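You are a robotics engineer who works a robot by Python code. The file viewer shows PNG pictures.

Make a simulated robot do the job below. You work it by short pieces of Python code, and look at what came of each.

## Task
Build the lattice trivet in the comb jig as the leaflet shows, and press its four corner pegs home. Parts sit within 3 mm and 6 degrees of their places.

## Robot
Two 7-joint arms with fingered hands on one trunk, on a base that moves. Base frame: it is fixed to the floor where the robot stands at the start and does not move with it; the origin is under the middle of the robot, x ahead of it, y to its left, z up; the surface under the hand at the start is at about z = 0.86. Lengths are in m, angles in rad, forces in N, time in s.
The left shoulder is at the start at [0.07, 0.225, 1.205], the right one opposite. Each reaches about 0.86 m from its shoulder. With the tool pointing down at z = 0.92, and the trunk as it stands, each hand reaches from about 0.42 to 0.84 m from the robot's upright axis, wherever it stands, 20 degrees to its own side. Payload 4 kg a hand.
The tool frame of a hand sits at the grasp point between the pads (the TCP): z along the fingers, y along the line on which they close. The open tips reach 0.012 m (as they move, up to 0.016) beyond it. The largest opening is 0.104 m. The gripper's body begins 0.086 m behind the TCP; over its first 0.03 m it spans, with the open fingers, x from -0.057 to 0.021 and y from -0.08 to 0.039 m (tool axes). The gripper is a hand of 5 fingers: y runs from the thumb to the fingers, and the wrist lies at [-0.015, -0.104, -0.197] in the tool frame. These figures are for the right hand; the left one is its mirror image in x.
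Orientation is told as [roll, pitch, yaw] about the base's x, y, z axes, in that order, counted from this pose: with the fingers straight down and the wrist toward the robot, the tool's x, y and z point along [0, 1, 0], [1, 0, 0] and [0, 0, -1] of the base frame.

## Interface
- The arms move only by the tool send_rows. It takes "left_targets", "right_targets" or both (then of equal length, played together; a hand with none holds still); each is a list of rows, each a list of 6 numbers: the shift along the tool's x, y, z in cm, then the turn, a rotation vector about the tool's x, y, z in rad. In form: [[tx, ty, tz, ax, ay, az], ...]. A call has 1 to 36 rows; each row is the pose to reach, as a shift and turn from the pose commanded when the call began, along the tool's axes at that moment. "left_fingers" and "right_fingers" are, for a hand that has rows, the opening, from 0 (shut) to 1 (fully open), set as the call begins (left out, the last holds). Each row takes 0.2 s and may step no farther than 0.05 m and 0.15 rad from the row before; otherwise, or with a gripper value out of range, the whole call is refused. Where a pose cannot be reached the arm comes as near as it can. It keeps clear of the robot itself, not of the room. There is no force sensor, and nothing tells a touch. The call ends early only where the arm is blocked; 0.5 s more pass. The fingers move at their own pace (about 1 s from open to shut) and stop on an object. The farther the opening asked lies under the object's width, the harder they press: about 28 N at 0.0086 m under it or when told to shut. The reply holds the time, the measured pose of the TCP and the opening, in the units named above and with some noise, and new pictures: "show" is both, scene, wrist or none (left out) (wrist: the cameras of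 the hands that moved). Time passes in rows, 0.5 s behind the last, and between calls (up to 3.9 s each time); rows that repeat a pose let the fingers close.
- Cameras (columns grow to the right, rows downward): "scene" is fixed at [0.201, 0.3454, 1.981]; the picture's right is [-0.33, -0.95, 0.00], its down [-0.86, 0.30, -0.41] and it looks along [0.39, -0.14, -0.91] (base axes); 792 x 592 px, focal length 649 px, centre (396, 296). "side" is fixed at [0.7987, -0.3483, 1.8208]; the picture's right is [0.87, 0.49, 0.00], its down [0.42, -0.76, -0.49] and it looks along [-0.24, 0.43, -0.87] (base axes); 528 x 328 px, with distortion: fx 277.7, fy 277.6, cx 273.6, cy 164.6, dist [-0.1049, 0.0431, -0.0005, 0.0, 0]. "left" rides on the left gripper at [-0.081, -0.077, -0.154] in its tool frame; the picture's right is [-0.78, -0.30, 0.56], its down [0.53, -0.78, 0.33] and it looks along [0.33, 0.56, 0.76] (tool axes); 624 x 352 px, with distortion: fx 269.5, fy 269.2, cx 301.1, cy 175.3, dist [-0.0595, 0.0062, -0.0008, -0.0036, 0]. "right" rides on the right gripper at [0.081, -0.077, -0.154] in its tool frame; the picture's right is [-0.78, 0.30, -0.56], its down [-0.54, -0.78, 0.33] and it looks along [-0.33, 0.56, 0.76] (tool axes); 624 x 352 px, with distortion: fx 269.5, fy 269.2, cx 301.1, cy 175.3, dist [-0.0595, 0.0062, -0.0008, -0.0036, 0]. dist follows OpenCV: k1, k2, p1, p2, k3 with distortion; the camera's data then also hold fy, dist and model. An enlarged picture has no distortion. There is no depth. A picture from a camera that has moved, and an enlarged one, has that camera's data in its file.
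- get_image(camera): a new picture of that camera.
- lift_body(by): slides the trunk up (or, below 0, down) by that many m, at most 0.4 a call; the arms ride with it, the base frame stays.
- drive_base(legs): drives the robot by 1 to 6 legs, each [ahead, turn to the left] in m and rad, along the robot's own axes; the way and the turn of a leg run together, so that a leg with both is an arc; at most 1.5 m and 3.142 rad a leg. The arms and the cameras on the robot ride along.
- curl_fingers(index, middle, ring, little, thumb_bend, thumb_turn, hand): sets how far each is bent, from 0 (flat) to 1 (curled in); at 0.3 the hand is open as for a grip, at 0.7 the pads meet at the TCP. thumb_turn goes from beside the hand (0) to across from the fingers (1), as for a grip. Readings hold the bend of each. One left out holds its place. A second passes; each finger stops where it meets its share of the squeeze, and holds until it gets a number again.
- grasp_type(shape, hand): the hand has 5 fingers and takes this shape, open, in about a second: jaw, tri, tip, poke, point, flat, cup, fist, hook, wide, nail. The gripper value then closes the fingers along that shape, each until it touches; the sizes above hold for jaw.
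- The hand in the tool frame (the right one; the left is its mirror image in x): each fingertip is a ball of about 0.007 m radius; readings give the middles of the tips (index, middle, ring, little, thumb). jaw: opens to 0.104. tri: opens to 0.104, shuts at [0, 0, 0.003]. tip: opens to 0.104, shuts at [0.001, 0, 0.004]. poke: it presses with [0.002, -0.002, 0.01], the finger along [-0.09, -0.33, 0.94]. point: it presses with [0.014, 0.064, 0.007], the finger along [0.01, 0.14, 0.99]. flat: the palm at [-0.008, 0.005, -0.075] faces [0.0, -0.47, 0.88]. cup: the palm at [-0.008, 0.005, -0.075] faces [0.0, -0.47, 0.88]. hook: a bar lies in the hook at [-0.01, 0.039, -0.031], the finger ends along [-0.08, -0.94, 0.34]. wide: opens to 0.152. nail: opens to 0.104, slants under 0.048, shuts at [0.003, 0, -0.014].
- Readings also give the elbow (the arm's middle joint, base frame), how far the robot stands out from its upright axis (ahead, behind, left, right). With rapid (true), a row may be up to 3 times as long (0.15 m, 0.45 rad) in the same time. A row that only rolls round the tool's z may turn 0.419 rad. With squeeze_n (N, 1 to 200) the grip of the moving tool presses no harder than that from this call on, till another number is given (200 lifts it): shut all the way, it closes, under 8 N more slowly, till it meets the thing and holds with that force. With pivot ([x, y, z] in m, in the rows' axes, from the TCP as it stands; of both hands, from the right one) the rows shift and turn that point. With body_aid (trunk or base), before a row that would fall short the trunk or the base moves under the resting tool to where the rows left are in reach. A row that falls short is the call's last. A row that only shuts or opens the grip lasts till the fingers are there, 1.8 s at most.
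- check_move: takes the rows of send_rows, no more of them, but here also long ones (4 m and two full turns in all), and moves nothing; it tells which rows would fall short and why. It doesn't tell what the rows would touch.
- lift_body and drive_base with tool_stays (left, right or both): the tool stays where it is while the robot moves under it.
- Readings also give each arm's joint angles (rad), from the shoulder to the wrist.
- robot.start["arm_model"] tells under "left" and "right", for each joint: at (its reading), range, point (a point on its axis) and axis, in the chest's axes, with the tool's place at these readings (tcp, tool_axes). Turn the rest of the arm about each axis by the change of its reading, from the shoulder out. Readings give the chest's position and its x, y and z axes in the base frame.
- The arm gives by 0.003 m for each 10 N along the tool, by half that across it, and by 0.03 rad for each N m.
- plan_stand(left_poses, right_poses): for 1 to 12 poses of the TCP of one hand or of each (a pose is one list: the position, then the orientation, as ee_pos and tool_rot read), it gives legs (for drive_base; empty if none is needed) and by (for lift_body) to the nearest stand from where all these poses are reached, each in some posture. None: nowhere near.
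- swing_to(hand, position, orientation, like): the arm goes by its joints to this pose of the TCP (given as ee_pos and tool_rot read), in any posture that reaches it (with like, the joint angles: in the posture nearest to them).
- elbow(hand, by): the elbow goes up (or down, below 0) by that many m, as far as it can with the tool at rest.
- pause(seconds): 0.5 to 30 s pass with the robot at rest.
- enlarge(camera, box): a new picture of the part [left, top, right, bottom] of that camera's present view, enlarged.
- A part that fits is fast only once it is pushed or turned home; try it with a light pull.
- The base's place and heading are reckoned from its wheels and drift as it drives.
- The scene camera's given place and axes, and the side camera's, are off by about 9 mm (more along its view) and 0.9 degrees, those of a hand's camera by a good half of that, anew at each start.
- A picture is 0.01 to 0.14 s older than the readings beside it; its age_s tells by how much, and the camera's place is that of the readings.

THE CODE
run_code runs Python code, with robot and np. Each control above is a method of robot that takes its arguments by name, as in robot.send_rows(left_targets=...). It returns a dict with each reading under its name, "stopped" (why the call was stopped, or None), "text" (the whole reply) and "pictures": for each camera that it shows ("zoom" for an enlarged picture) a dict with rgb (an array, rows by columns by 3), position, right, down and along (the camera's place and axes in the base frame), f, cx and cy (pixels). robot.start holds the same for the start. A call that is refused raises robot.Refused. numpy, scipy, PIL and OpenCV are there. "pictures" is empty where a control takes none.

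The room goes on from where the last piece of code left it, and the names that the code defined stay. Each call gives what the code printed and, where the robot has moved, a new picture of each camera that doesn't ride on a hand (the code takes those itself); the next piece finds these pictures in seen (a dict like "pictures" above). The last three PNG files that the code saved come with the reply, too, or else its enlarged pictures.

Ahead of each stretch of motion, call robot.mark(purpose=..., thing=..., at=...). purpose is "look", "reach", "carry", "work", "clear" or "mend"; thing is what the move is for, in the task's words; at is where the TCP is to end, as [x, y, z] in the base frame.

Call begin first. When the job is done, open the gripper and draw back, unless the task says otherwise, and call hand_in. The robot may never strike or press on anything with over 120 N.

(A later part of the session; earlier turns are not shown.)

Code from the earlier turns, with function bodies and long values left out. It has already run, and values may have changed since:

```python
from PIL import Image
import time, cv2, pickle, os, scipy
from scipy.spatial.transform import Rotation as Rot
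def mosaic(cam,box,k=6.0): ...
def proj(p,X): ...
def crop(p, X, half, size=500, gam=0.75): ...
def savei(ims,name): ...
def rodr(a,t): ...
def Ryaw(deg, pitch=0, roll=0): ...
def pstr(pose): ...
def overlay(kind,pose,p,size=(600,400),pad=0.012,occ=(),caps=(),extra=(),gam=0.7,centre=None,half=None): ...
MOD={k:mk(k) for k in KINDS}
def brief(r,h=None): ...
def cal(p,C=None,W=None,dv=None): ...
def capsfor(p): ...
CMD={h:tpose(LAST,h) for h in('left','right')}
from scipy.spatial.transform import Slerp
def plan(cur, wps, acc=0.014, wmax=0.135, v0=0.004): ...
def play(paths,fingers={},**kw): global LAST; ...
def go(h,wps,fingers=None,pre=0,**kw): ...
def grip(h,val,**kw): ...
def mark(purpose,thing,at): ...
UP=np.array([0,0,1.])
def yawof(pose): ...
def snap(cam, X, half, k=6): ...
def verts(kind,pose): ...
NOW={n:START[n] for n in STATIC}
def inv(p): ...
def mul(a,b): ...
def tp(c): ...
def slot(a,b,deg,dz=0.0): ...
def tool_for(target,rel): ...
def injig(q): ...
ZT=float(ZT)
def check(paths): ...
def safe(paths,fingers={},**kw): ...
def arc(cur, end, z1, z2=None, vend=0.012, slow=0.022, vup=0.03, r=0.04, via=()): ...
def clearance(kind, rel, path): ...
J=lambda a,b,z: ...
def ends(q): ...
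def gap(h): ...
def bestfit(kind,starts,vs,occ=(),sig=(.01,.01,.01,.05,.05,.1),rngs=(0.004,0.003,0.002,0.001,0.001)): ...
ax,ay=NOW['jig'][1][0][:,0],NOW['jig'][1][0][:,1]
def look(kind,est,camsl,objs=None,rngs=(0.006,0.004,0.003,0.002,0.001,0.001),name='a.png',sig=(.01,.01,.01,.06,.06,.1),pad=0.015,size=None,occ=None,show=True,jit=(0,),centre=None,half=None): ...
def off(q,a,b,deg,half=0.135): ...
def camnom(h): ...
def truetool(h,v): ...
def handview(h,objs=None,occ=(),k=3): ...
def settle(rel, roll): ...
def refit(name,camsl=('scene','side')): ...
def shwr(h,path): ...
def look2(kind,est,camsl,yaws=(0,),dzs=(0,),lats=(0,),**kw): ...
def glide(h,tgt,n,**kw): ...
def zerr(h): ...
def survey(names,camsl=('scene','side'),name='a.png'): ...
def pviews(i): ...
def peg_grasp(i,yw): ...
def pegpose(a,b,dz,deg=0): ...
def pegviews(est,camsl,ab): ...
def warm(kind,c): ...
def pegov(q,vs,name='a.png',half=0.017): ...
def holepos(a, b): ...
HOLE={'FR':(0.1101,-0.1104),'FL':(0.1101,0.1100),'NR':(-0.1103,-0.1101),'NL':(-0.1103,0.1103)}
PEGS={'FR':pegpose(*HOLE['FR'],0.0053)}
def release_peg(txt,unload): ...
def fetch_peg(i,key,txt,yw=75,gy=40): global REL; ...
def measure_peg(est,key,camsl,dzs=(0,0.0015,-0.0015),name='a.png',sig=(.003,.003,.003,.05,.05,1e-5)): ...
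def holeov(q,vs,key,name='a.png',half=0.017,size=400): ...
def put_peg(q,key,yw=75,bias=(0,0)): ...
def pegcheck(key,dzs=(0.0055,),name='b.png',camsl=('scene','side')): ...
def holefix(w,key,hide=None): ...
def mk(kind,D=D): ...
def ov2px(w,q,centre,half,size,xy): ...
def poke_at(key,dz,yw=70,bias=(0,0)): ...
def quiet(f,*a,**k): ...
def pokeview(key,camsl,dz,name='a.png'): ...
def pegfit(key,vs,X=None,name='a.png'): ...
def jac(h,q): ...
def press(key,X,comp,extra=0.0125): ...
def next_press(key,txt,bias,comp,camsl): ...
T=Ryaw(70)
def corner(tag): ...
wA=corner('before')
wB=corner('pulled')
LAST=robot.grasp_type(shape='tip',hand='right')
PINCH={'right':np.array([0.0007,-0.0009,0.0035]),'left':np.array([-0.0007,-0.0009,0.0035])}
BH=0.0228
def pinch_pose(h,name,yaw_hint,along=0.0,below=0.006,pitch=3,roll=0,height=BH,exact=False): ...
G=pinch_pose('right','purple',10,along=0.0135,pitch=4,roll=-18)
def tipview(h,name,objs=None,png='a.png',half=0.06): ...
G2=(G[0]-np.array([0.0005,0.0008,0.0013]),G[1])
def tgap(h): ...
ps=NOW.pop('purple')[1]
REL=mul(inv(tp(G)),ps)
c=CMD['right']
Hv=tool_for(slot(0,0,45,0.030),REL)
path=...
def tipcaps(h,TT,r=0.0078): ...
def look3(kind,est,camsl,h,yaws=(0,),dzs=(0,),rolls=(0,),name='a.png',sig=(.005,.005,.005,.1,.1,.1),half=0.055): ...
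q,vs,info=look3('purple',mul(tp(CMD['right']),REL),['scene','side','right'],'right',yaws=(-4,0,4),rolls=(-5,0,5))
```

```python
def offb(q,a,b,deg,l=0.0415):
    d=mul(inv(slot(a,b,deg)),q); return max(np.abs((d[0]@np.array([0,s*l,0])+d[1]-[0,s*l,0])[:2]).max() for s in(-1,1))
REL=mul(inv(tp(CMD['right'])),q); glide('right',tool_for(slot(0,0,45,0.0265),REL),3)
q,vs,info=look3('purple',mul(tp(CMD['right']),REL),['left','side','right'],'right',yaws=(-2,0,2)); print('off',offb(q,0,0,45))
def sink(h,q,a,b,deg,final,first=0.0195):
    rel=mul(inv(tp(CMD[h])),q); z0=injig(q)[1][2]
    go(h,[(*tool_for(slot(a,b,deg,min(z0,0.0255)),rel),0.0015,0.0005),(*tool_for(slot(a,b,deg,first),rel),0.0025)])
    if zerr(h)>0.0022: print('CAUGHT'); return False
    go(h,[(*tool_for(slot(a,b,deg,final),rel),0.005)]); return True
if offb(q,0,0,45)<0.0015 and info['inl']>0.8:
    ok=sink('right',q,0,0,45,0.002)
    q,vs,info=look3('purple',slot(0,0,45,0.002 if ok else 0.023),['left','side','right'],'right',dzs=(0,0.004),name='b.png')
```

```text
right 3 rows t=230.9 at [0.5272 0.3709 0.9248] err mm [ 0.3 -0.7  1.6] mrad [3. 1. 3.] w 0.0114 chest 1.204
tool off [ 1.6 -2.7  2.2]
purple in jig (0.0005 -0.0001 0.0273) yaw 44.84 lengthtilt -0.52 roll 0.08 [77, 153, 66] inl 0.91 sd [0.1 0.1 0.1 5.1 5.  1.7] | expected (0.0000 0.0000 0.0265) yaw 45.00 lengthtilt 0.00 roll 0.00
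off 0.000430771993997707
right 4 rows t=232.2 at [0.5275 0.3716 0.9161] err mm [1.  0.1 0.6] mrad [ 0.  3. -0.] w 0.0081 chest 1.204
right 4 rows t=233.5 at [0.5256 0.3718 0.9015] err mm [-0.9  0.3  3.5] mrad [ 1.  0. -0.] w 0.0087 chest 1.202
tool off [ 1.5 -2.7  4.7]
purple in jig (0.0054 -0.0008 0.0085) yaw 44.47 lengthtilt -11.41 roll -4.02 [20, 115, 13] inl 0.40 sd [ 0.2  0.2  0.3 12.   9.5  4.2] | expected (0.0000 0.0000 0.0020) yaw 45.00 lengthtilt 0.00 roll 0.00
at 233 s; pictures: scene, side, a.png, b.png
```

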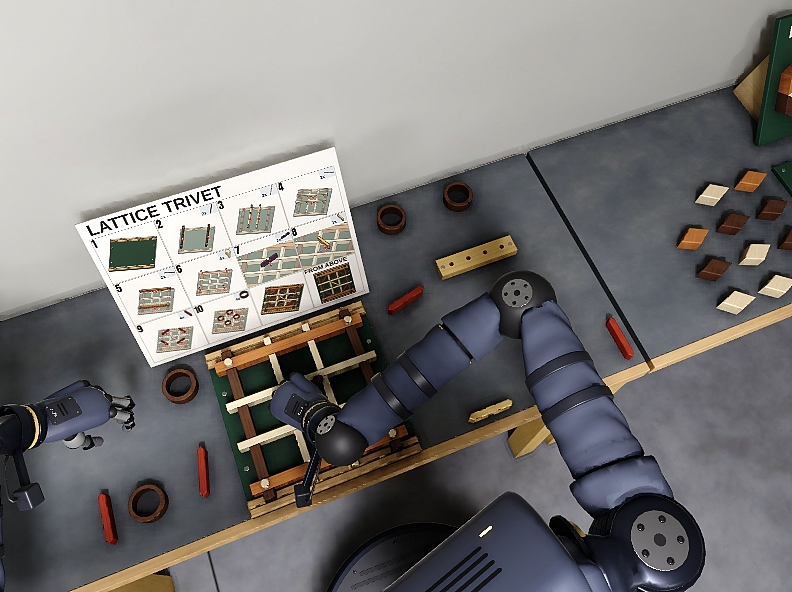

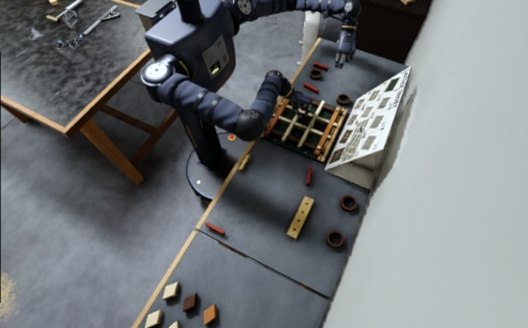

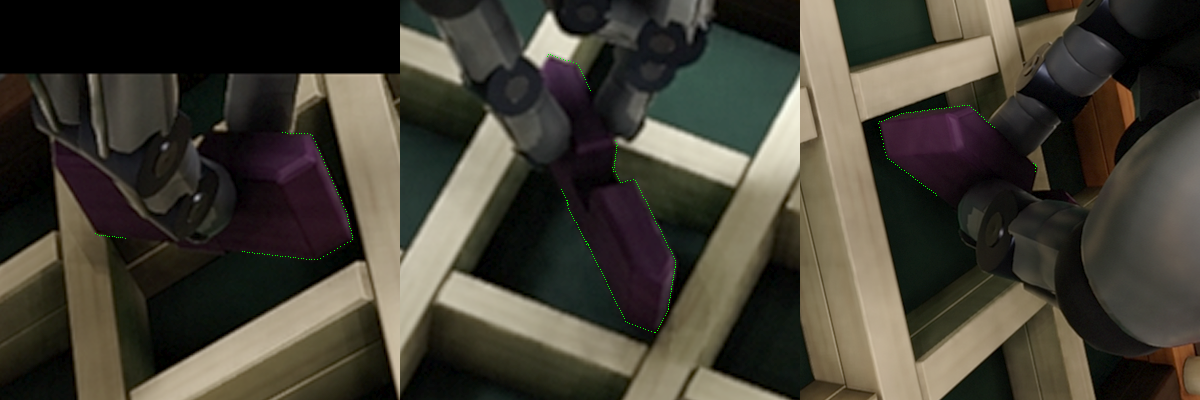

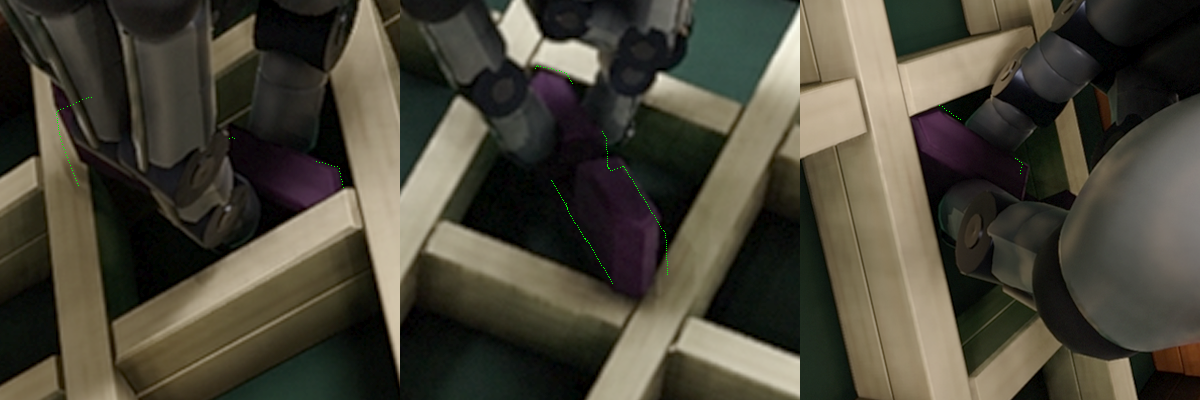

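```python
occ=[(MOD[NOW[n][0]],NOW[n][1]) for n in NOW if np.linalg.norm(NOW[n][1][1]-J(0,0,0))<0.2]
st_=[]
for tl in(-13,-17,-21,-25):
    for dz in(0.005,0.008):
        e=slot(0,0,45,dz); piv=e[1]+e[0]@np.array([0,0.0135,0.017]); Rr=rodr(e[0][:,0],np.radians(tl)); st_.append((Rr@e[0],Rr@(e[1]-piv)+piv))
q,info=bestfit('purple',st_,vs,rngs=(0.004,0.003,0.002,0.001,0.001),occ=occ,sig=(.005,.005,.005,.1,.1,.1)); print(pstr(injig(q)),info['n'],info['inl'])
def tipsof(q,l=0.0415):
    iq=injig(q); print('tips',[((iq[0]@np.array([0,s*l,z])+iq[1])*1000).round(1).tolist() for s in(-1,1) for z in(0.0012,0.0214)])
tipsof(q); savei([overlay('purple',q,v,(400,400),caps=capsfor(v),occ=occ,centre=q[1]+UP*0.008,half=0.05,gam=0.5) for v in vs],'a.png'); print(LAST['right_fingertips'])
```

```text
(0.0041 -0.0038 0.0128) yaw 42.43 lengthtilt -18.20 roll 1.35 [23, 140, 12] 0.68
tips [[30.5, -32.6, 26.9], [26.5, -27.6, 46.0], [-22.7, 25.6, 0.9], [-26.6, 30.6, 20.1]]
[[0.0013, 0.011, 0.0034], [-0.008, -0.0021, -0.0596], [-0.025, -0.0049, -0.0659], [-0.0369, -0.0046, -0.0717], [0.0006, -0.0116, 0.0023]]
at 233 s; pictures: a.png
```

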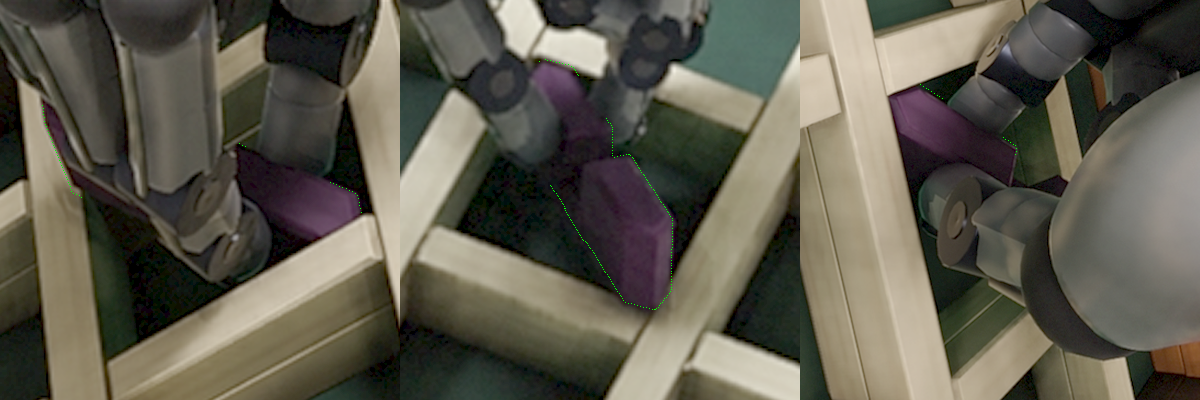

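```python
def bpose(a,b,deg,dz,tilt=0,along=0):
    # tilt>0: the local -y end is the lower one ; along: shift toward local +y
    e=slot(a,b,deg,dz); Rr=rodr(e[0][:,0],np.radians(tilt)); return (Rr@e[0],e[1]+e[0][:,1]*along)
v,TT=quiet(handview,'right'); bias=np.array([0.0016,-0.0027,0.0015])
unl=(TT[0]-bias,TT[1])      # the command that would hold the hand where it is, without load
REL=mul(inv(tp(unl)),q); tg=tool_for(bpose(0,0,45,0.030,4,0.0015),REL); mark('mend','purple brace',tool_for(slot(0,0,45,0.002),REL)[0])
sl=Slerp([0,1],Rot.from_matrix([q[0],bpose(0,0,45,0.030,4)[0]])); e1=bpose(0,0,45,0.030,4,0.0015)[1]
path=[unl]+[tool_for((sl(u).as_matrix(),q[1]+(e1-q[1])*w),REL) for u,w in((0.15,0.22),(0.4,0.5),(0.67,0.76),(0.9,0.94),(1,1))]
safe({'right':path})
q,vs,info=look3('purple',mul(tp(CMD['right']),REL),['scene','left','side','right'],'right',yaws=(-3,0,3),rolls=(-3,0,3)); tipsof(q)
```

```text
right 6 rows t=235.1 at [0.5244 0.3709 0.9272] err mm [-0.1  0.1  1.1] mrad [-0. -3.  2.] w 0.0096 chest 1.203
tool off [ 1.  -2.2  0.7]
purple in jig (-0.0034 0.0015 0.0281) yaw 45.53 lengthtilt 6.25 roll 1.22 [55, 105, 133, 61] inl 0.94 sd [0.1 0.1 0.1 4.5 4.5 1.5] | expected (-0.0011 0.0011 0.0300) yaw 45.00 lengthtilt 4.00 roll 0.00
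tips [[26.1, -27.5, 24.8], [28.0, -28.7, 44.9], [-32.8, 30.3, 33.9], [-30.9, 29.1, 53.9]]
at 235 s; pictures: scene, side, a.png
```

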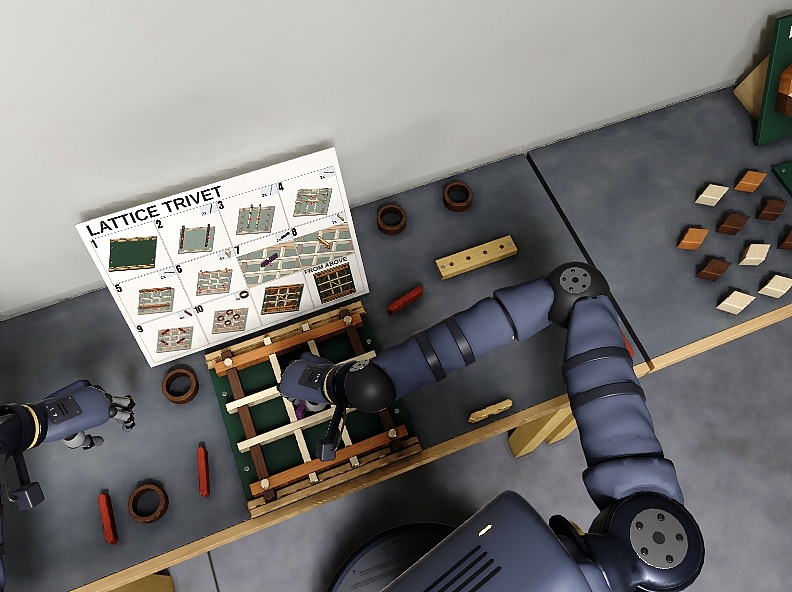

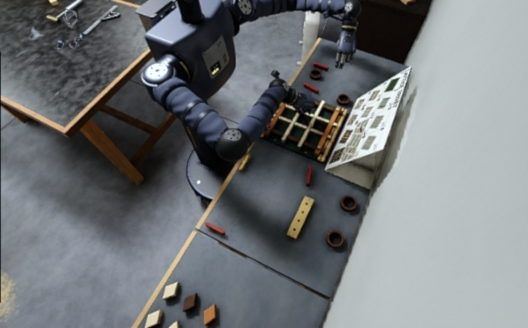

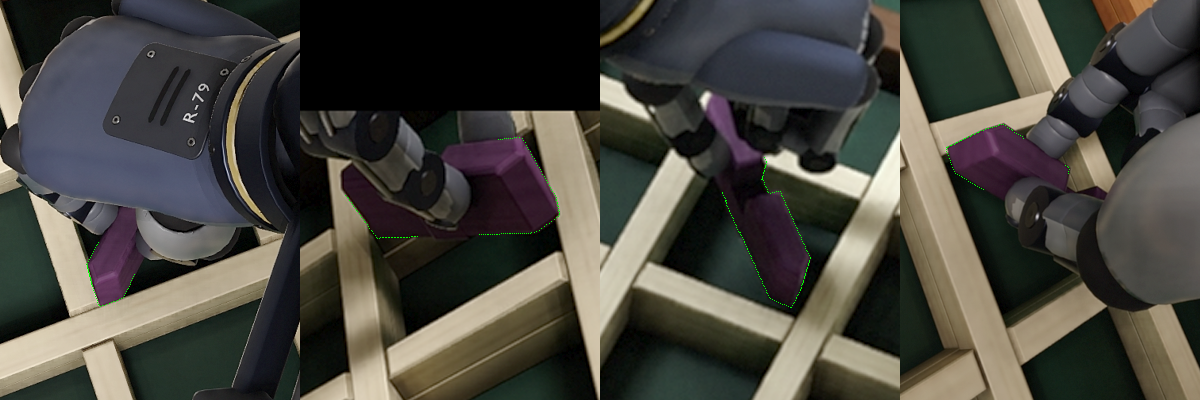

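```python
def toe_in(h,q,a,b,deg,sgn=1):
    rel=mul(inv(tp(CMD[h])),q)
    seq=[(0.0262,4.8,0.0020),(0.0238,4.6,0.0010),(0.0236,4.5,-0.0007),(0.0222,2.5,-0.0007),(0.0205,0.6,-0.0005),(0.0185,0,-0.0002)]
    if injig(q)[1][2]>0.031: seq=[(0.0285,4.8,0.0022)]+seq
    return play({h:[tool_for(bpose(a,b,deg,dz,tl*sgn,al*sgn),rel) for dz,tl,al in seq]})
toe_in('right',q,0,0,45)
q,vs,info=look3('purple',slot(0,0,45,0.0185),['scene','left','side','right'],'right',dzs=(0,0.003)); tipsof(q)
```

```text
right 6 rows t=236.8 at [0.526 0.371 0.914] err mm [-0.3  0.3 -0.8] mrad [ 2.  1. -3.] w 0.0096 chest 1.204
tool off [ 1.3 -2.   0.9]
purple in jig (0.0004 0.0002 0.0190) yaw 44.86 lengthtilt 0.03 roll -0.12 [23, 54, 101, 50] inl 0.87 sd [0.1 0.1 0.1 5.9 7.  2.1] | expected (0.0000 0.0000 0.0185) yaw 45.00 lengthtilt 0.00 roll 0.00
tips [[29.7, -29.2, 20.2], [29.6, -29.2, 40.4], [-28.9, 29.7, 20.2], [-28.9, 29.6, 40.4]]
at 237 s; pictures: scene, side, a.png
```

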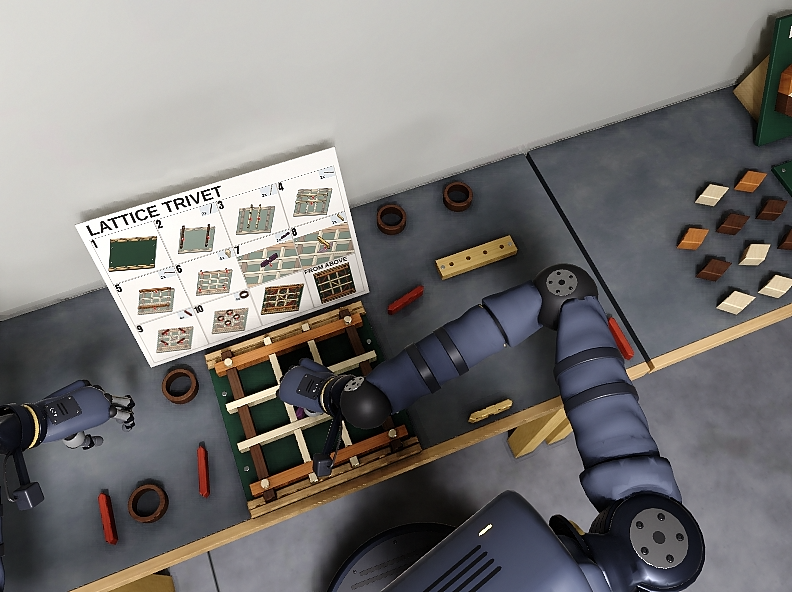

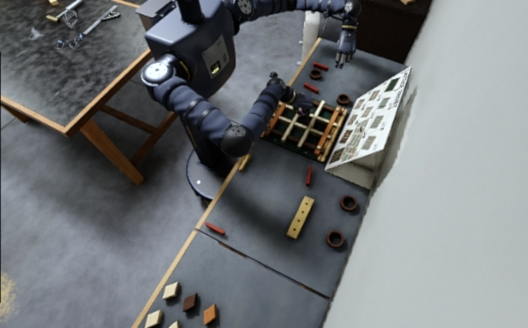

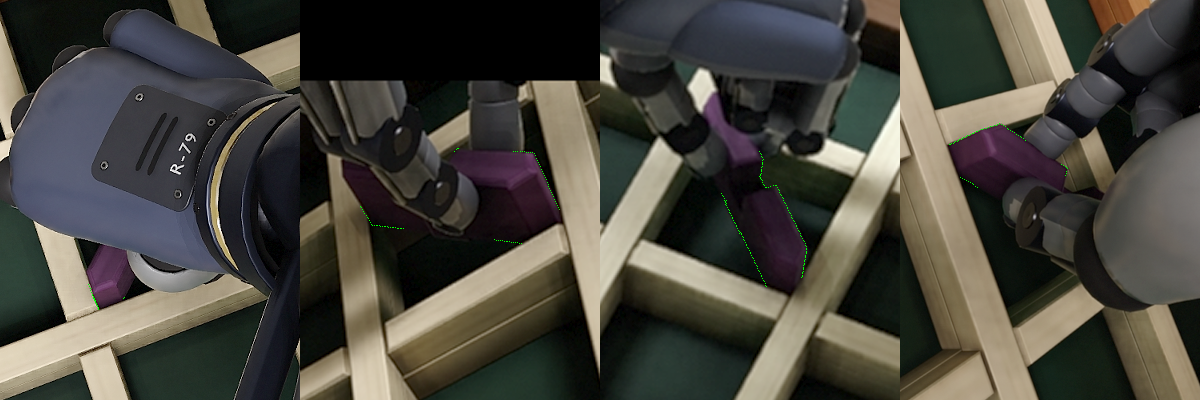

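```python
def sink(h,q,a,b,deg,final):
    rel=mul(inv(tp(CMD[h])),q); z0=injig(q)[1][2]
    return go(h,[(*tool_for(bpose(a,b,deg,z0-0.002,0,0.0001),rel),0.002,0.001),(*tool_for(bpose(a,b,deg,final,0,0.0001),rel),0.004)])
sink('right',q,0,0,45,0.0015)
q,vs,info=look3('purple',slot(0,0,45,0.0015),['scene','left','side','right'],'right',dzs=(0,0.004,0.008)); tipsof(q)
```

```text
right 5 rows t=238.3 at [0.5244 0.3706 0.8973] err mm [-1.5  0.1 -0. ] mrad [ 4.  1. -8.] w 0.0096 chest 1.204
tool off [ 0.8 -2.2  1.3]
purple in jig (0.0048 0.0044 0.0038) yaw 45.57 lengthtilt -0.06 roll -20.34 [0, 13, 102, 24] inl 0.71 sd [ 0.3  0.4  0.4 12.3 12.5  4.6] | expected (0.0000 0.0000 0.0015) yaw 45.00 lengthtilt 0.00 roll 0.00
tips [[34.1, -25.0, 5.0], [29.2, -30.0, 23.9], [-25.2, 33.1, 4.9], [-30.1, 28.1, 23.8]]
at 238 s; pictures: scene, side, a.png
```

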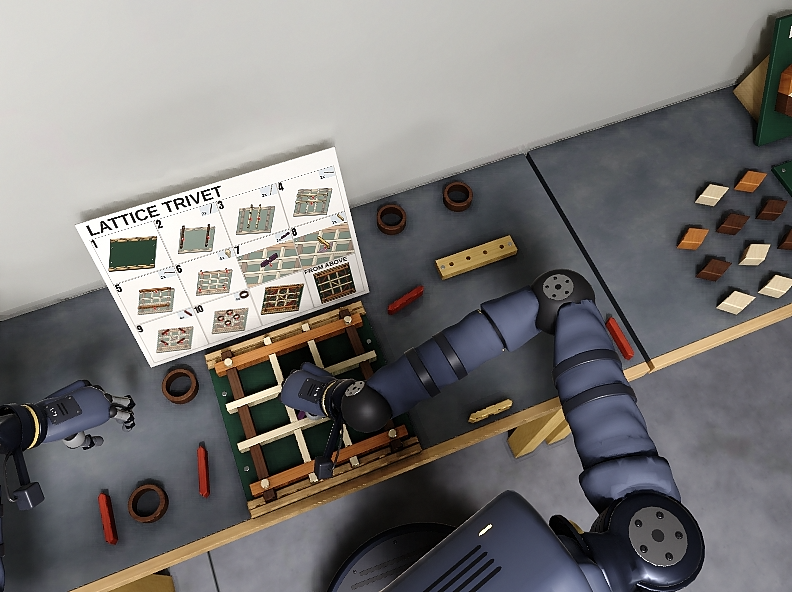

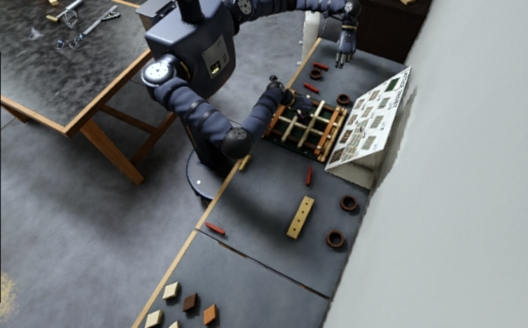

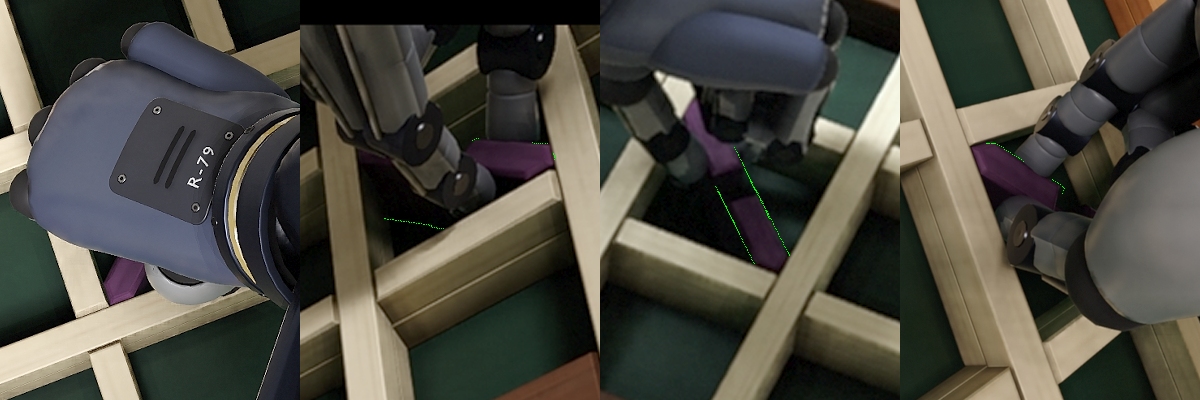

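```python
for n in ['yellow','redR1','redR2','redL1','redL2']:
    try: q=refit(n)
    except Exception as e: print(n,'ERR',e)
for k in ['purple','yellow','red','ring']:
    print(k,len(MOD[k]['P']))
    for p in MOD[k]['P'][:4]: print('  ',(p['V'].min(0)*1000).round(1),(p['V'].max(0)*1000).round(1))
print((MOD['red']['P'][0]['V']*1000).round(1))
tR=pinch_pose('right','redR2',90,0,0.006,3,0); print(tR[0], shwr('right',[tR]))
for al in(0.0145,-0.0145):
    tL=pinch_pose('left','yellow',0,0,0.006,3,0); print(tL[0],shwr('left',[tL]))
print(LAST['right_gripper_width'],tgap('right'),LAST['left_joint angles'],LAST['right_joint angles'])
print([ (j['range']) for j in robot.start['arm_model']['left']['joints']] if 'joints' in robot.start['arm_model']['left'] else robot.start['arm_model']['left'])
Image.fromarray(robot.get_image(camera='scene')['pictures']['scene']['rgb']).save('a.png')
```

```text
yellow moved [ 0.1 -0.2 -0.6] -0.13 [229, 143] 0.98
redR1 moved [-0.  -0.  -0.1] 0.04 [142, 142] 0.99
redR2 moved [ 0.  -0.  -0.1] -0.08 [142, 142] 0.96
redL1 moved [ 0.1 -0.   0.1] -0.08 [142, 143] 0.96
redL2 moved [-0.2 -0.2  0.6] -0.02 [142, 145] 0.93
purple 3
   [ -6.  -41.5   0. ] [ 6.  -6.3 22.6]
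   [-6.   6.3  0. ] [ 6.  41.5 22.6]
   [-6.  -7.3  0. ] [ 6.   7.3 11.3]
yellow 3
   [ -6.  -41.5   0. ] [ 6.  -6.3 22.6]
   [-6.   6.3  0. ] [ 6.  41.5 22.6]
   [-6.  -7.3 11.3] [ 6.   7.3 22.6]
red 1
   [ -6.  -41.5   0. ] [ 6.  41.5 22.6]
ring 1
   [-29.3 -29.3   0. ] [29.3 29.3 23.2]
[[  0.  -40.1   0. ]
 [  5.  -35.1   0. ]
 [  5.   35.1   0. ]
 [  0.   40.1   0. ]
 [ -5.   35.1   0. ]
 [ -5.  -35.1   0. ]
 [  0.  -41.5   1. ]
 [  6.  -35.5   1. ]
 [  6.   35.5   1. ]
 [  0.   41.5   1. ]
 [ -6.   35.5   1. ]
 [ -6.  -35.5   1. ]
 [  0.  -41.5  21.6]
 [  6.  -35.5  21.6]
 [  6.   35.5  21.6]
 [  0.   41.5  21.6]
 [ -6.   35.5  21.6]
 [ -6.  -35.5  21.6]
 [  0.  -40.1  22.6]
 [  5.  -35.1  22.6]
 [  5.   35.1  22.6]
 [  0.   40.1  22.6]
 [ -5.   35.1  22.6]
 [ -5.  -35.1  22.6]]
[ 0.47   -0.2102  0.885 ] (np.float64(0.517), np.float64(0.517))
[0.4215 0.0684 0.885 ] (np.float64(0.463), np.float64(0.463))
[0.4215 0.0684 0.885 ] (np.float64(0.463), np.float64(0.463))
0.0096 0.007399999999999999 [0.639, 1.213, -0.435, 1.611, 1.838, -1.459, -0.998] [1.447, 0.253, -1.833, 1.951, 0.616, -1.044, 1.196]
{'at': [1.14092, 0.87616, -0.57386, 2.03732, 1.03638, -1.85668, 0.75294], 'range': [[-1.15192, 2.96706], [-0.40143, 2.56563], [-2.56563, 2.56563], [0.03491, 2.51327], [-2.86234, 2.86234], [-2.00713, 2.00713], [-3.00197, 3.00197]], 'point': [[0.0698, 0.1549, 0.0001], [0.0698, 0.2249, 0.0001], [0.1274, 0.301, -0.0263], [0.2764, 0.4715, -0.0761], [0.332, 0.4171, -0.0114], [0.414, 0.2788, 0.1249], [0.4472, 0.2788, 0.081]], 'axis': [[0.0, -1.0, 0.0], [0.4166, 0.0, 0.9091], [-0.5819, -0.7683, 0.2666], [0.3604, -0.5375, -0.7623], [-0.3894, 0.656, -0.6466], [-0.5459, -0.7298, -0.4116], [-0.6019, -0.0001, 0.7986]], 'slides': [False, False, False, False, False, False, False], 'tcp': [0.5185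, 0.2638, -0.0723], 'tool_axes': [[-0.0001, 1.0, 0.0], [1.0, 0.0001, 0.0001], [0.0001, 0.0, -1.0]]}
at 238 s; pictures: a.png
```

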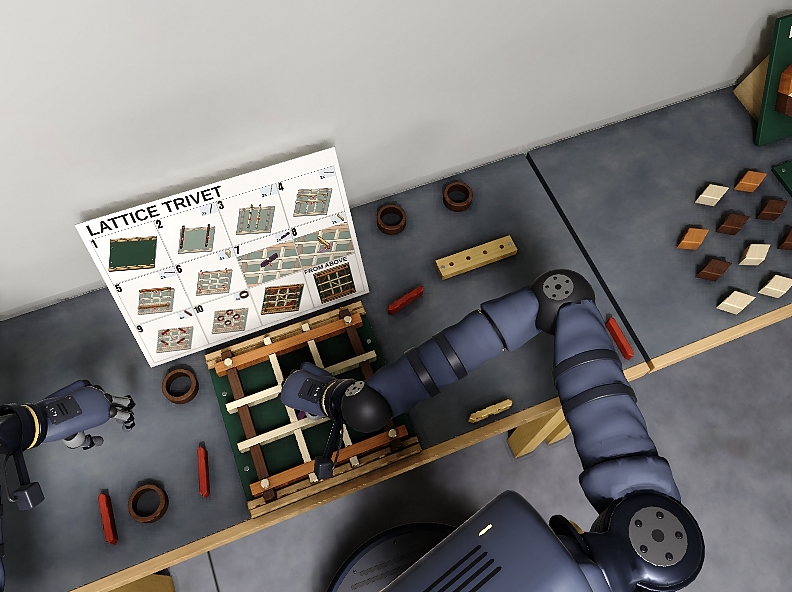

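```python
h='right'
c=CMD[h]; top=(np.r_[c[0][:2],0.965],c[1])
mark('clear','purple brace',top[0])
grip(h,0.175); print(tgap(h))
NOW['purple']=('purple',slot(0,0,45))
tR=pinch_pose('right','redR2',90,0,0.006,3,0); hov=(tR[0]+UP*0.028,tR[1])
path=arc(CMD[h],hov,0.975,0.965,vend=0.02,slow=0,vup=0.025)
k=next(i for i,p in enumerate(path) if p[0][2]>0.93)+1
print(len(path),k,shwr(h,path))
mark('reach','red brace',tR[0])
r=safe({h:path})
vs=survey(['purple'])
```

```text
right 1 rows t=239.6 at [0.5268 0.3707 0.8988] err mm [0.9 0.2 1.5] mrad [ 4. -1. -6.] w 0.0173 chest 1.204
0.016100000000000003
20 2 (np.float64(0.308), np.float64(0.51))
right 20 rows t=244.1 at [ 0.4694 -0.2122  0.9136] err mm [-0.6 -2.   0.6] mrad [-1. -0.  5.] w 0.0157 chest 1.208
purple  (0.0004 -0.0002 0.0009) yaw 44.11 lengthtilt 0.11 roll -0.36 [168, 162] inl 0.83
at 244 s; pictures: scene, side, a.png
```

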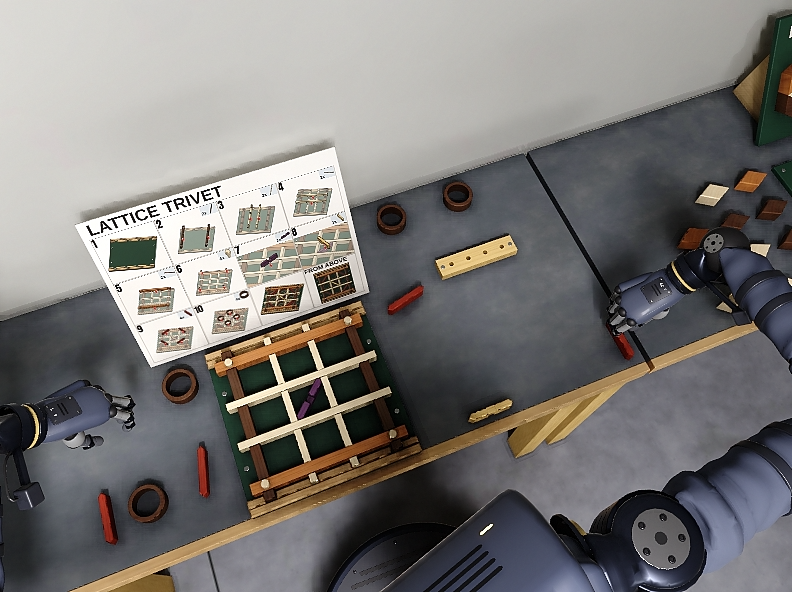

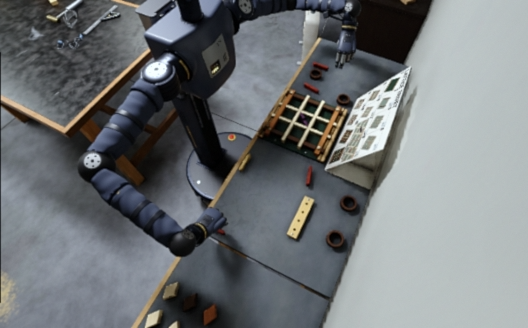

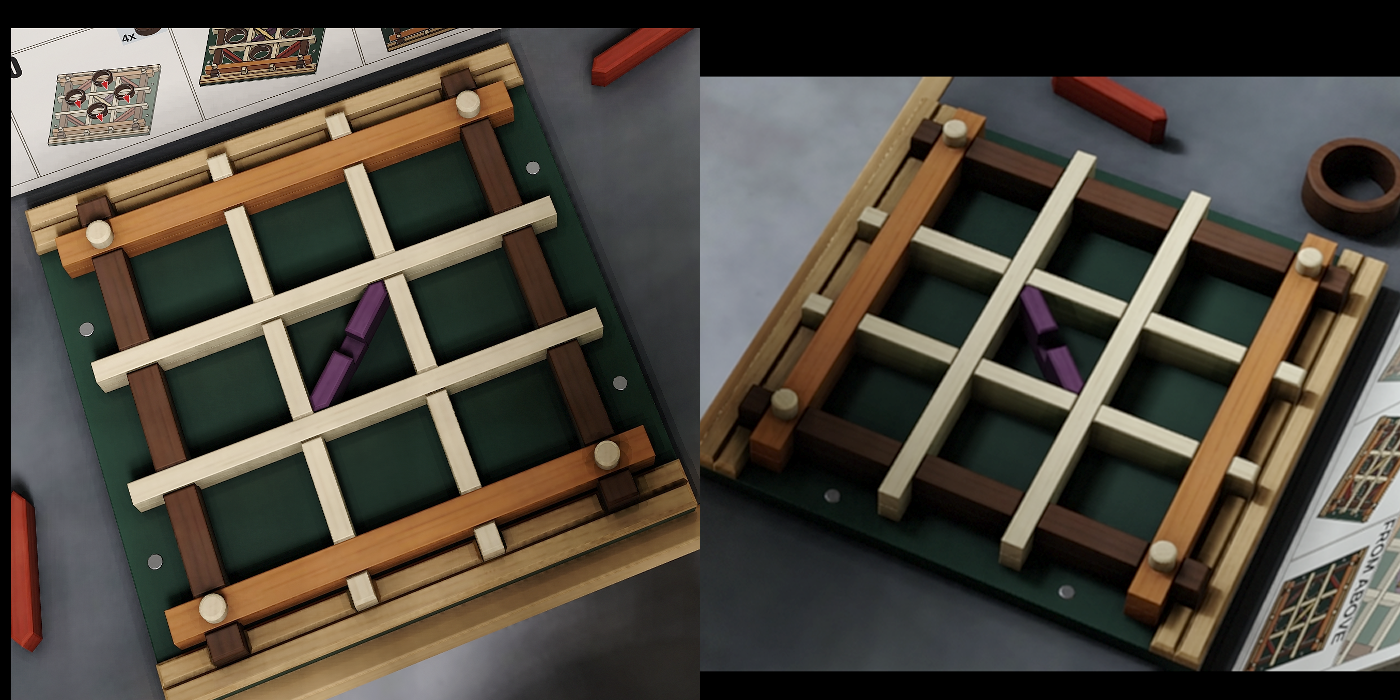

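```python
m=mosaic('scene',[130,215,375,372],6)
Image.fromarray(m['rgb']).save('a.png'); print(m['rgb'].shape)
NOW['yellow']=('yellow',refit('yellow'))
print(pstr(NOW['yellow'][1]))
v=cal(snap('scene',verts('yellow',NOW['yellow'][1]),0.02)); v2=cal(snap('side',verts('yellow',NOW['yellow'][1]),0.02))
savei([overlay('yellow',NOW['yellow'][1],v),overlay('yellow',NOW['yellow'][1],v2)],'b.png')
h='left'
for roll in (0,-8):
  for pitch in (3,):
    tL=pinch_pose('left','yellow',0,0,0.006,pitch,roll); hov=(tL[0]+UP*0.028,tL[1])
    path=arc(CMD[h],hov,0.985,0.975,vend=0.02,slow=0,via=[(np.array([0.50,0.36,0.985]),Ryaw(-40,2,roll/2),0.045,0.1)])
    print(len(path),shwr(h,path)); print(check({h:path+[tL]}))
```

```text
(938, 1467, 3)
yellow moved [ 0.  -0.1 -0.2] -0.11 [229, 224] 0.98
(0.4209 0.0676 0.8649) yaw 2.56 lengthtilt 0.00 roll -0.00
19 (np.float64(0.275), np.float64(0.463))
CHECK: left hand would fall short: row 17, 18, 19, 20 (row 17: the arm would meet the robot's body; short by 0.009 m and 0.0 rad; no clear posture reaches the last pose from here; it does with the base -0.1 m ahead and 0.0 to the left; it does with the tool turned by [-0.017, 0.262, 0.0] rad about the base axes; with body_aid the robot looks for a place from which the rows are in reach)
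left fingertips at the last pose, as now bent (base frame): [[0.443, 0.061, 0.882], [0.442, 0.078, 0.883], [0.41, 0.0
False
19 (np.float64(0.278), np.float64(0.463))
True
at 244 s; pictures: scene, side, a.png, b.png
```

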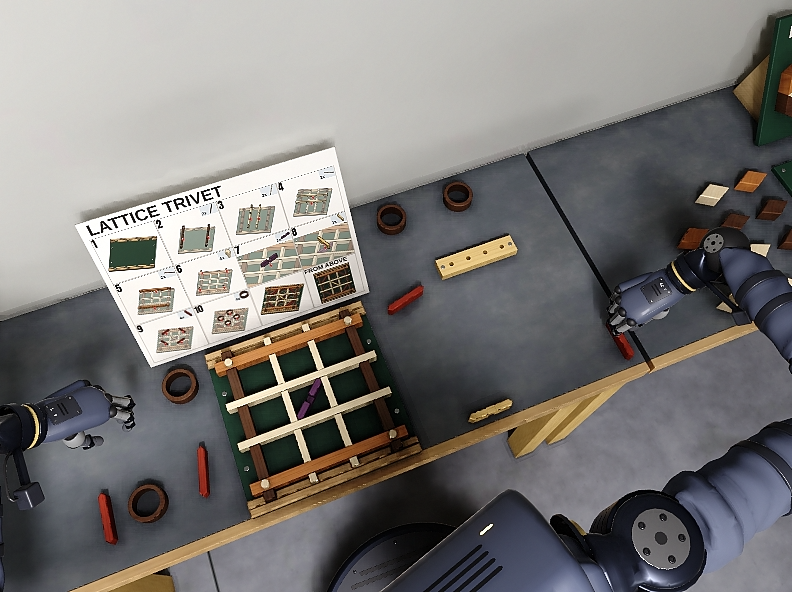

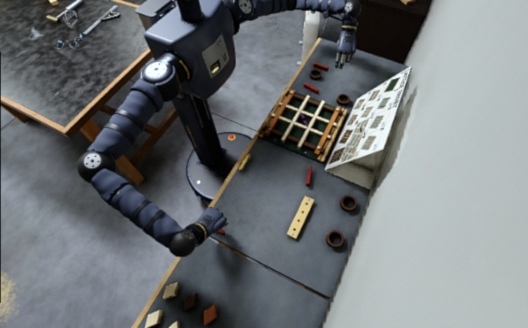

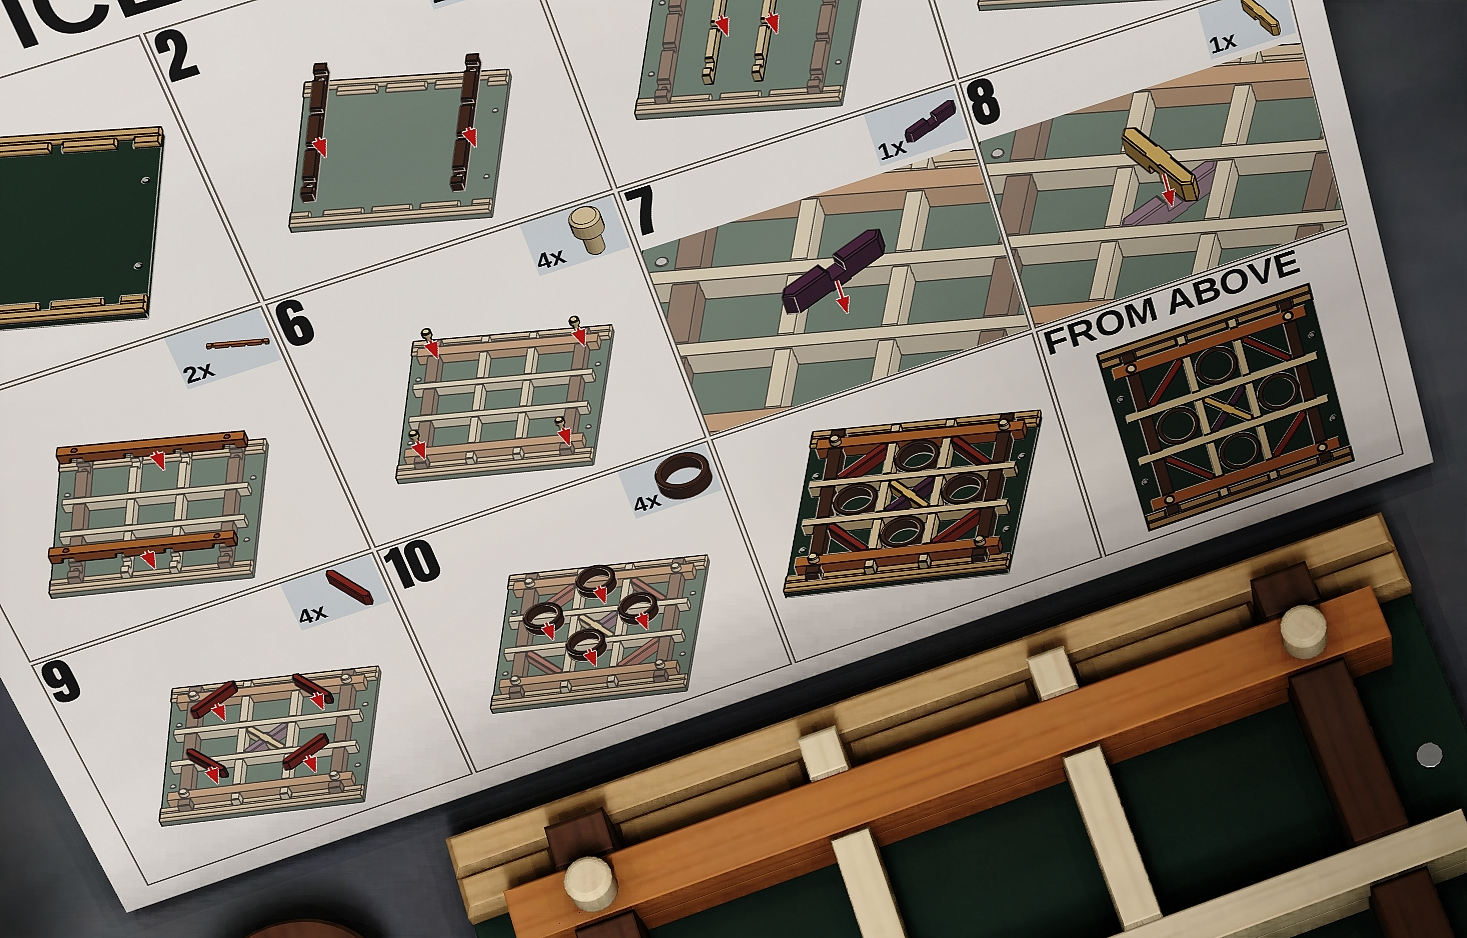

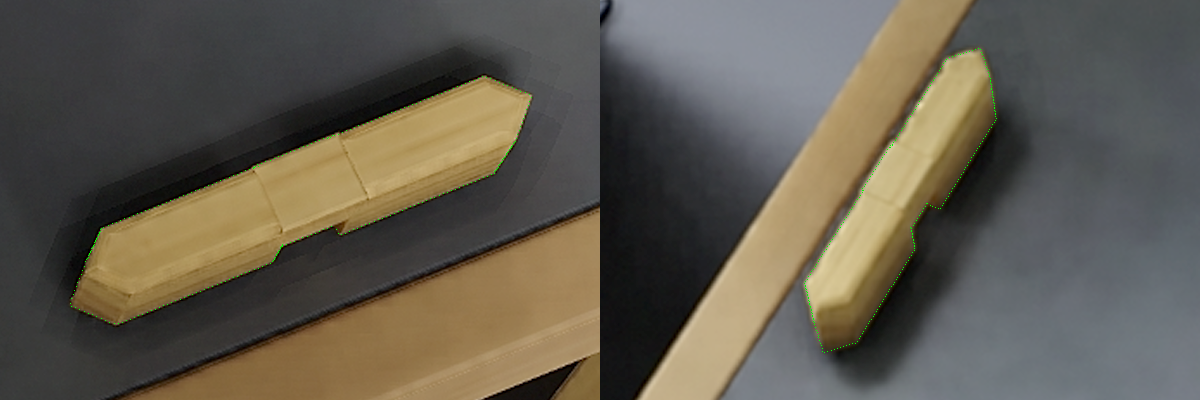

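```python
print(np.array(LAST['right_fingertips']))
h='left'
for roll in (-4,-6,-8,-12):
  for pitch in (3,0):
   for al in (0.0145,0,-0.0145):
    ps=NOW['yellow'][1]; tL=pinch_pose('left','yellow',0,0,0.006,pitch,roll); tL=(tL[0]+ps[0][:,1]*al,tL[1]); hov=(tL[0]+UP*0.028,tL[1])
    path=arc(CMD[h],hov,0.985,0.975,vend=0.02,slow=0,via=[(np.array([0.50,0.36,0.985]),Ryaw(-40,2,roll/2),0.045,0.1)])
    ok=quiet(check,{h:path+[tL]}); print(roll,pitch,al,ok)
print(Ryaw(0)[:,0])
```

```text
[[-0.0002  0.0159  0.0046]
 [-0.0092 -0.0045 -0.0475]
 [-0.0251 -0.007  -0.0554]
 [-0.036  -0.008  -0.0622]
 [-0.0002 -0.0176  0.0035]]
-4 3 0.0145 True
-4 3 0 True
-4 3 -0.0145 False
-4 0 0.0145 True
-4 0 0 True
-4 0 -0.0145 True
-6 3 0.0145 True
-6 3 0 True
-6 3 -0.0145 True
-6 0 0.0145 True
-6 0 0 True
-6 0 -0.0145 True
-8 3 0.0145 True
-8 3 0 True
-8 3 -0.0145 True
-8 0 0.0145 True
-8 0 0 True
-8 0 -0.0145 True
-12 3 0.0145 True
-12 3 0 True
-12 3 -0.0145 True
-12 0 0.0145 True
-12 0 0 True
-12 0 -0.0145 True
[0. 1. 0.]
at 244 s; pictures: scene, side
```

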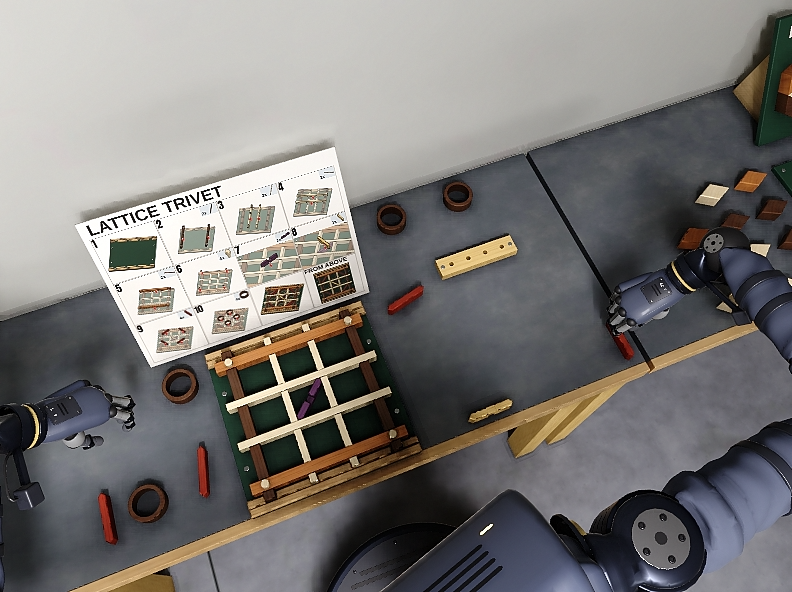

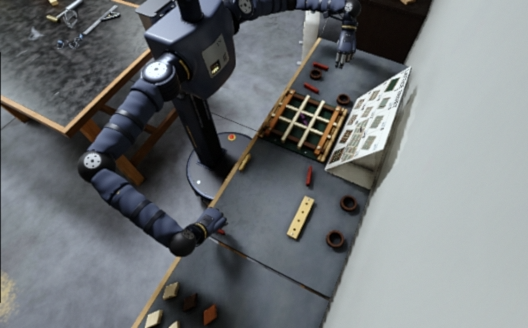

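```python
h='left'
ps=NOW['yellow'][1]; tL=pinch_pose('left','yellow',0,0,0.006,3,-8); tL=(tL[0]+ps[0][:,1]*0.0145,tL[1]); hov=(tL[0]+UP*0.028,tL[1])
mark('reach','yellow brace',tL[0])
LAST=robot.grasp_type(shape='tip',hand='left')
path=arc(CMD[h],hov,0.985,0.975,vend=0.02,slow=0,via=[(np.array([0.50,0.36,0.985]),Ryaw(-40,2,-4),0.045,0.1)])
r=safe({h:path,'right':[CMD['right']]},{h:0.30,'right':0.30})
print(np.array(LAST['left_fingertips']),LAST['left_joint angles'])
TL=tipview('left','yellow',png='a.png')
TR=tipview('right','redR2',png='b.png')
```

```text
left 19 rows t=250.0 at [0.4193 0.0835 0.9136] err mm [-1.6  0.2  0.7] mrad [ 7.  3. -5.] w 0.0335 chest 1.209
right 19 rows t=250.0 at [ 0.4701 -0.2111  0.912 ] err mm [ 0.1 -0.9 -1. ] mrad [-1. -2.  5.] w 0.0274 chest 1.209
[[-0.0004  0.0224  0.0046]
 [ 0.0088 -0.004  -0.0472]
 [ 0.0251 -0.0072 -0.0545]
 [ 0.0361 -0.0072 -0.0604]
 [ 0.0007 -0.0244  0.002 ]] [1.068, -0.227, -1.637, 1.847, 0.4, -1.929, 1.929]
 located left [-1.6 -0.2  3.2  3.5 -3.1  0. ] [('yellow', 164, 0.99), ('redR1', 130, 1.0)]
 tool is off its command by [0.7 3.  0.4] [ 7. -2. -5.]
 located right [ 0.1  0.2  2.3  1.  10.  -0.9] [('yellow', 202, 0.93), ('redR2', 54, 0.85), ('jig', 68, 0.56)]
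 tool is off its command by [3.2 0.3 0.4] [  4. -10.  -1.]
at 250 s; pictures: scene, side, a.png, b.png
```

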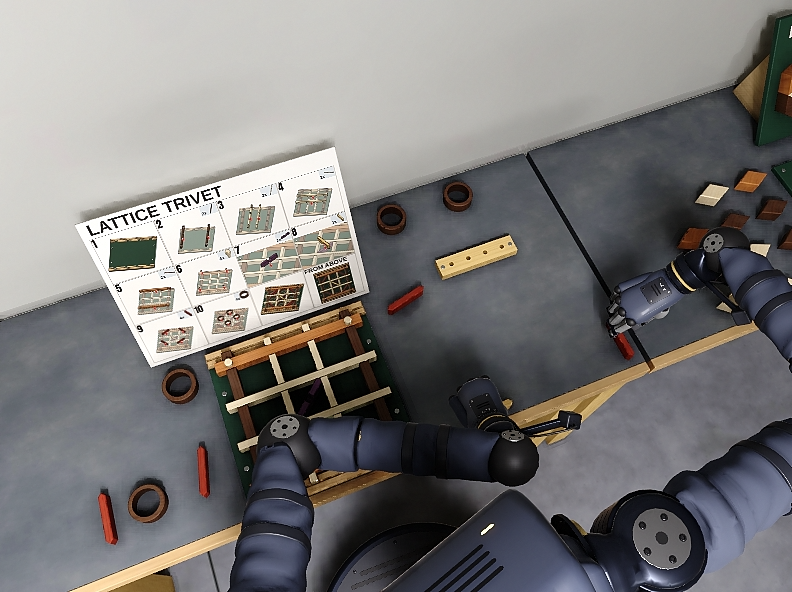

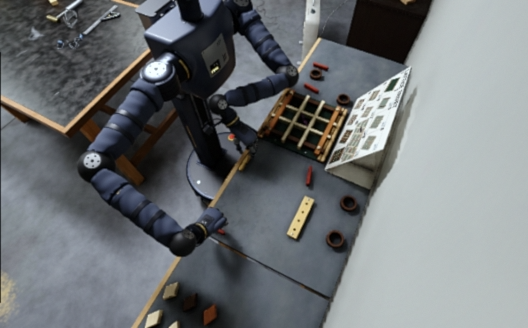

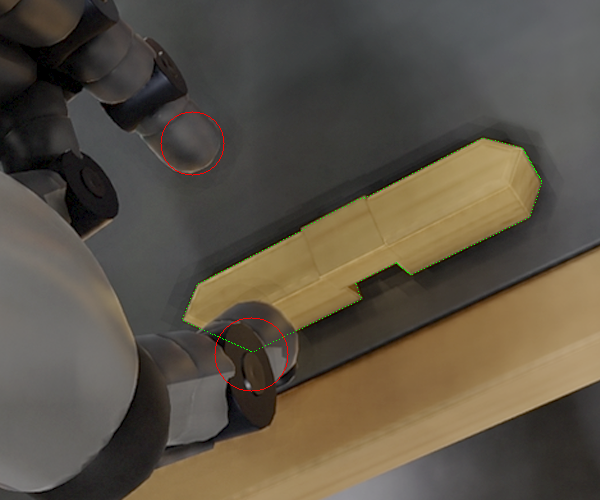

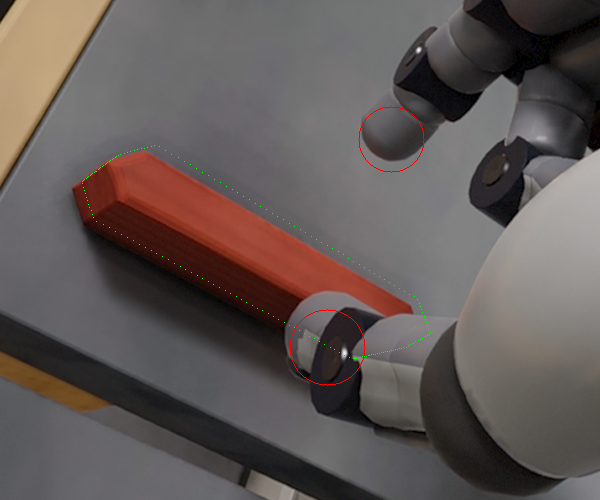

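```python
h='left'
off=TL[0]-CMD[h][0]; g=(tL[0]-off*[1,1,0.5],tL[1])
r=safe({h:plan(CMD[h],[(g[0]+UP*0.016,g[1],0.012,0.006),(g[0],g[1],0.008)])})
grip(h,0.0,squeeze_n=8); print(tgap(h),np.array(LAST['left_fingertips'])[[0,4]])
TL2=tipview('left','yellow',png='a.png')
q,vs,info=look3('yellow',NOW['yellow'][1],('left','side'),'left',name='b.png')
print((q[1]-NOW['yellow'][1][1])*1000,yawof(q))
```

```text
left 4 rows t=251.2 at [0.4206 0.081  0.8847] err mm [0.4 0.7 0. ] mrad [ 7.  3. -3.] w 0.0335 chest 1.208
left 1 rows t=252.9 at [0.4204 0.0809 0.8849] err mm [0.2 0.6 0.2] mrad [ 7.  3. -5.] w 0.0098 chest 1.208
0.009300000000000001 [[-0.0006  0.0092  0.0038]
 [-0.0003 -0.0141  0.0029]]
 located left [-3.1 -1.6  1.2 -0.3  0.8 -1.1] [('yellow', 131, 0.83), ('redR1', 118, 1.0)]
 tool is off its command by [2.8 2.4 1.4] [ 5.  3. -4.]
tool off [3.  2.5 0.7]
yellow in jig (-0.1290 -0.2868 -0.0094) yaw -1.53 lengthtilt 0.71 roll -3.32 [136, 83] inl 0.94 sd [0.1 0.1 0.1 6.2 7.  2.8] | expected (-0.1290 -0.2866 -0.0115) yaw 0.18 lengthtilt 0.00 roll -0.00
[-0.0132 -0.2558  2.1972] 0.8077960006016179
at 253 s; pictures: scene, side, a.png, b.png
```

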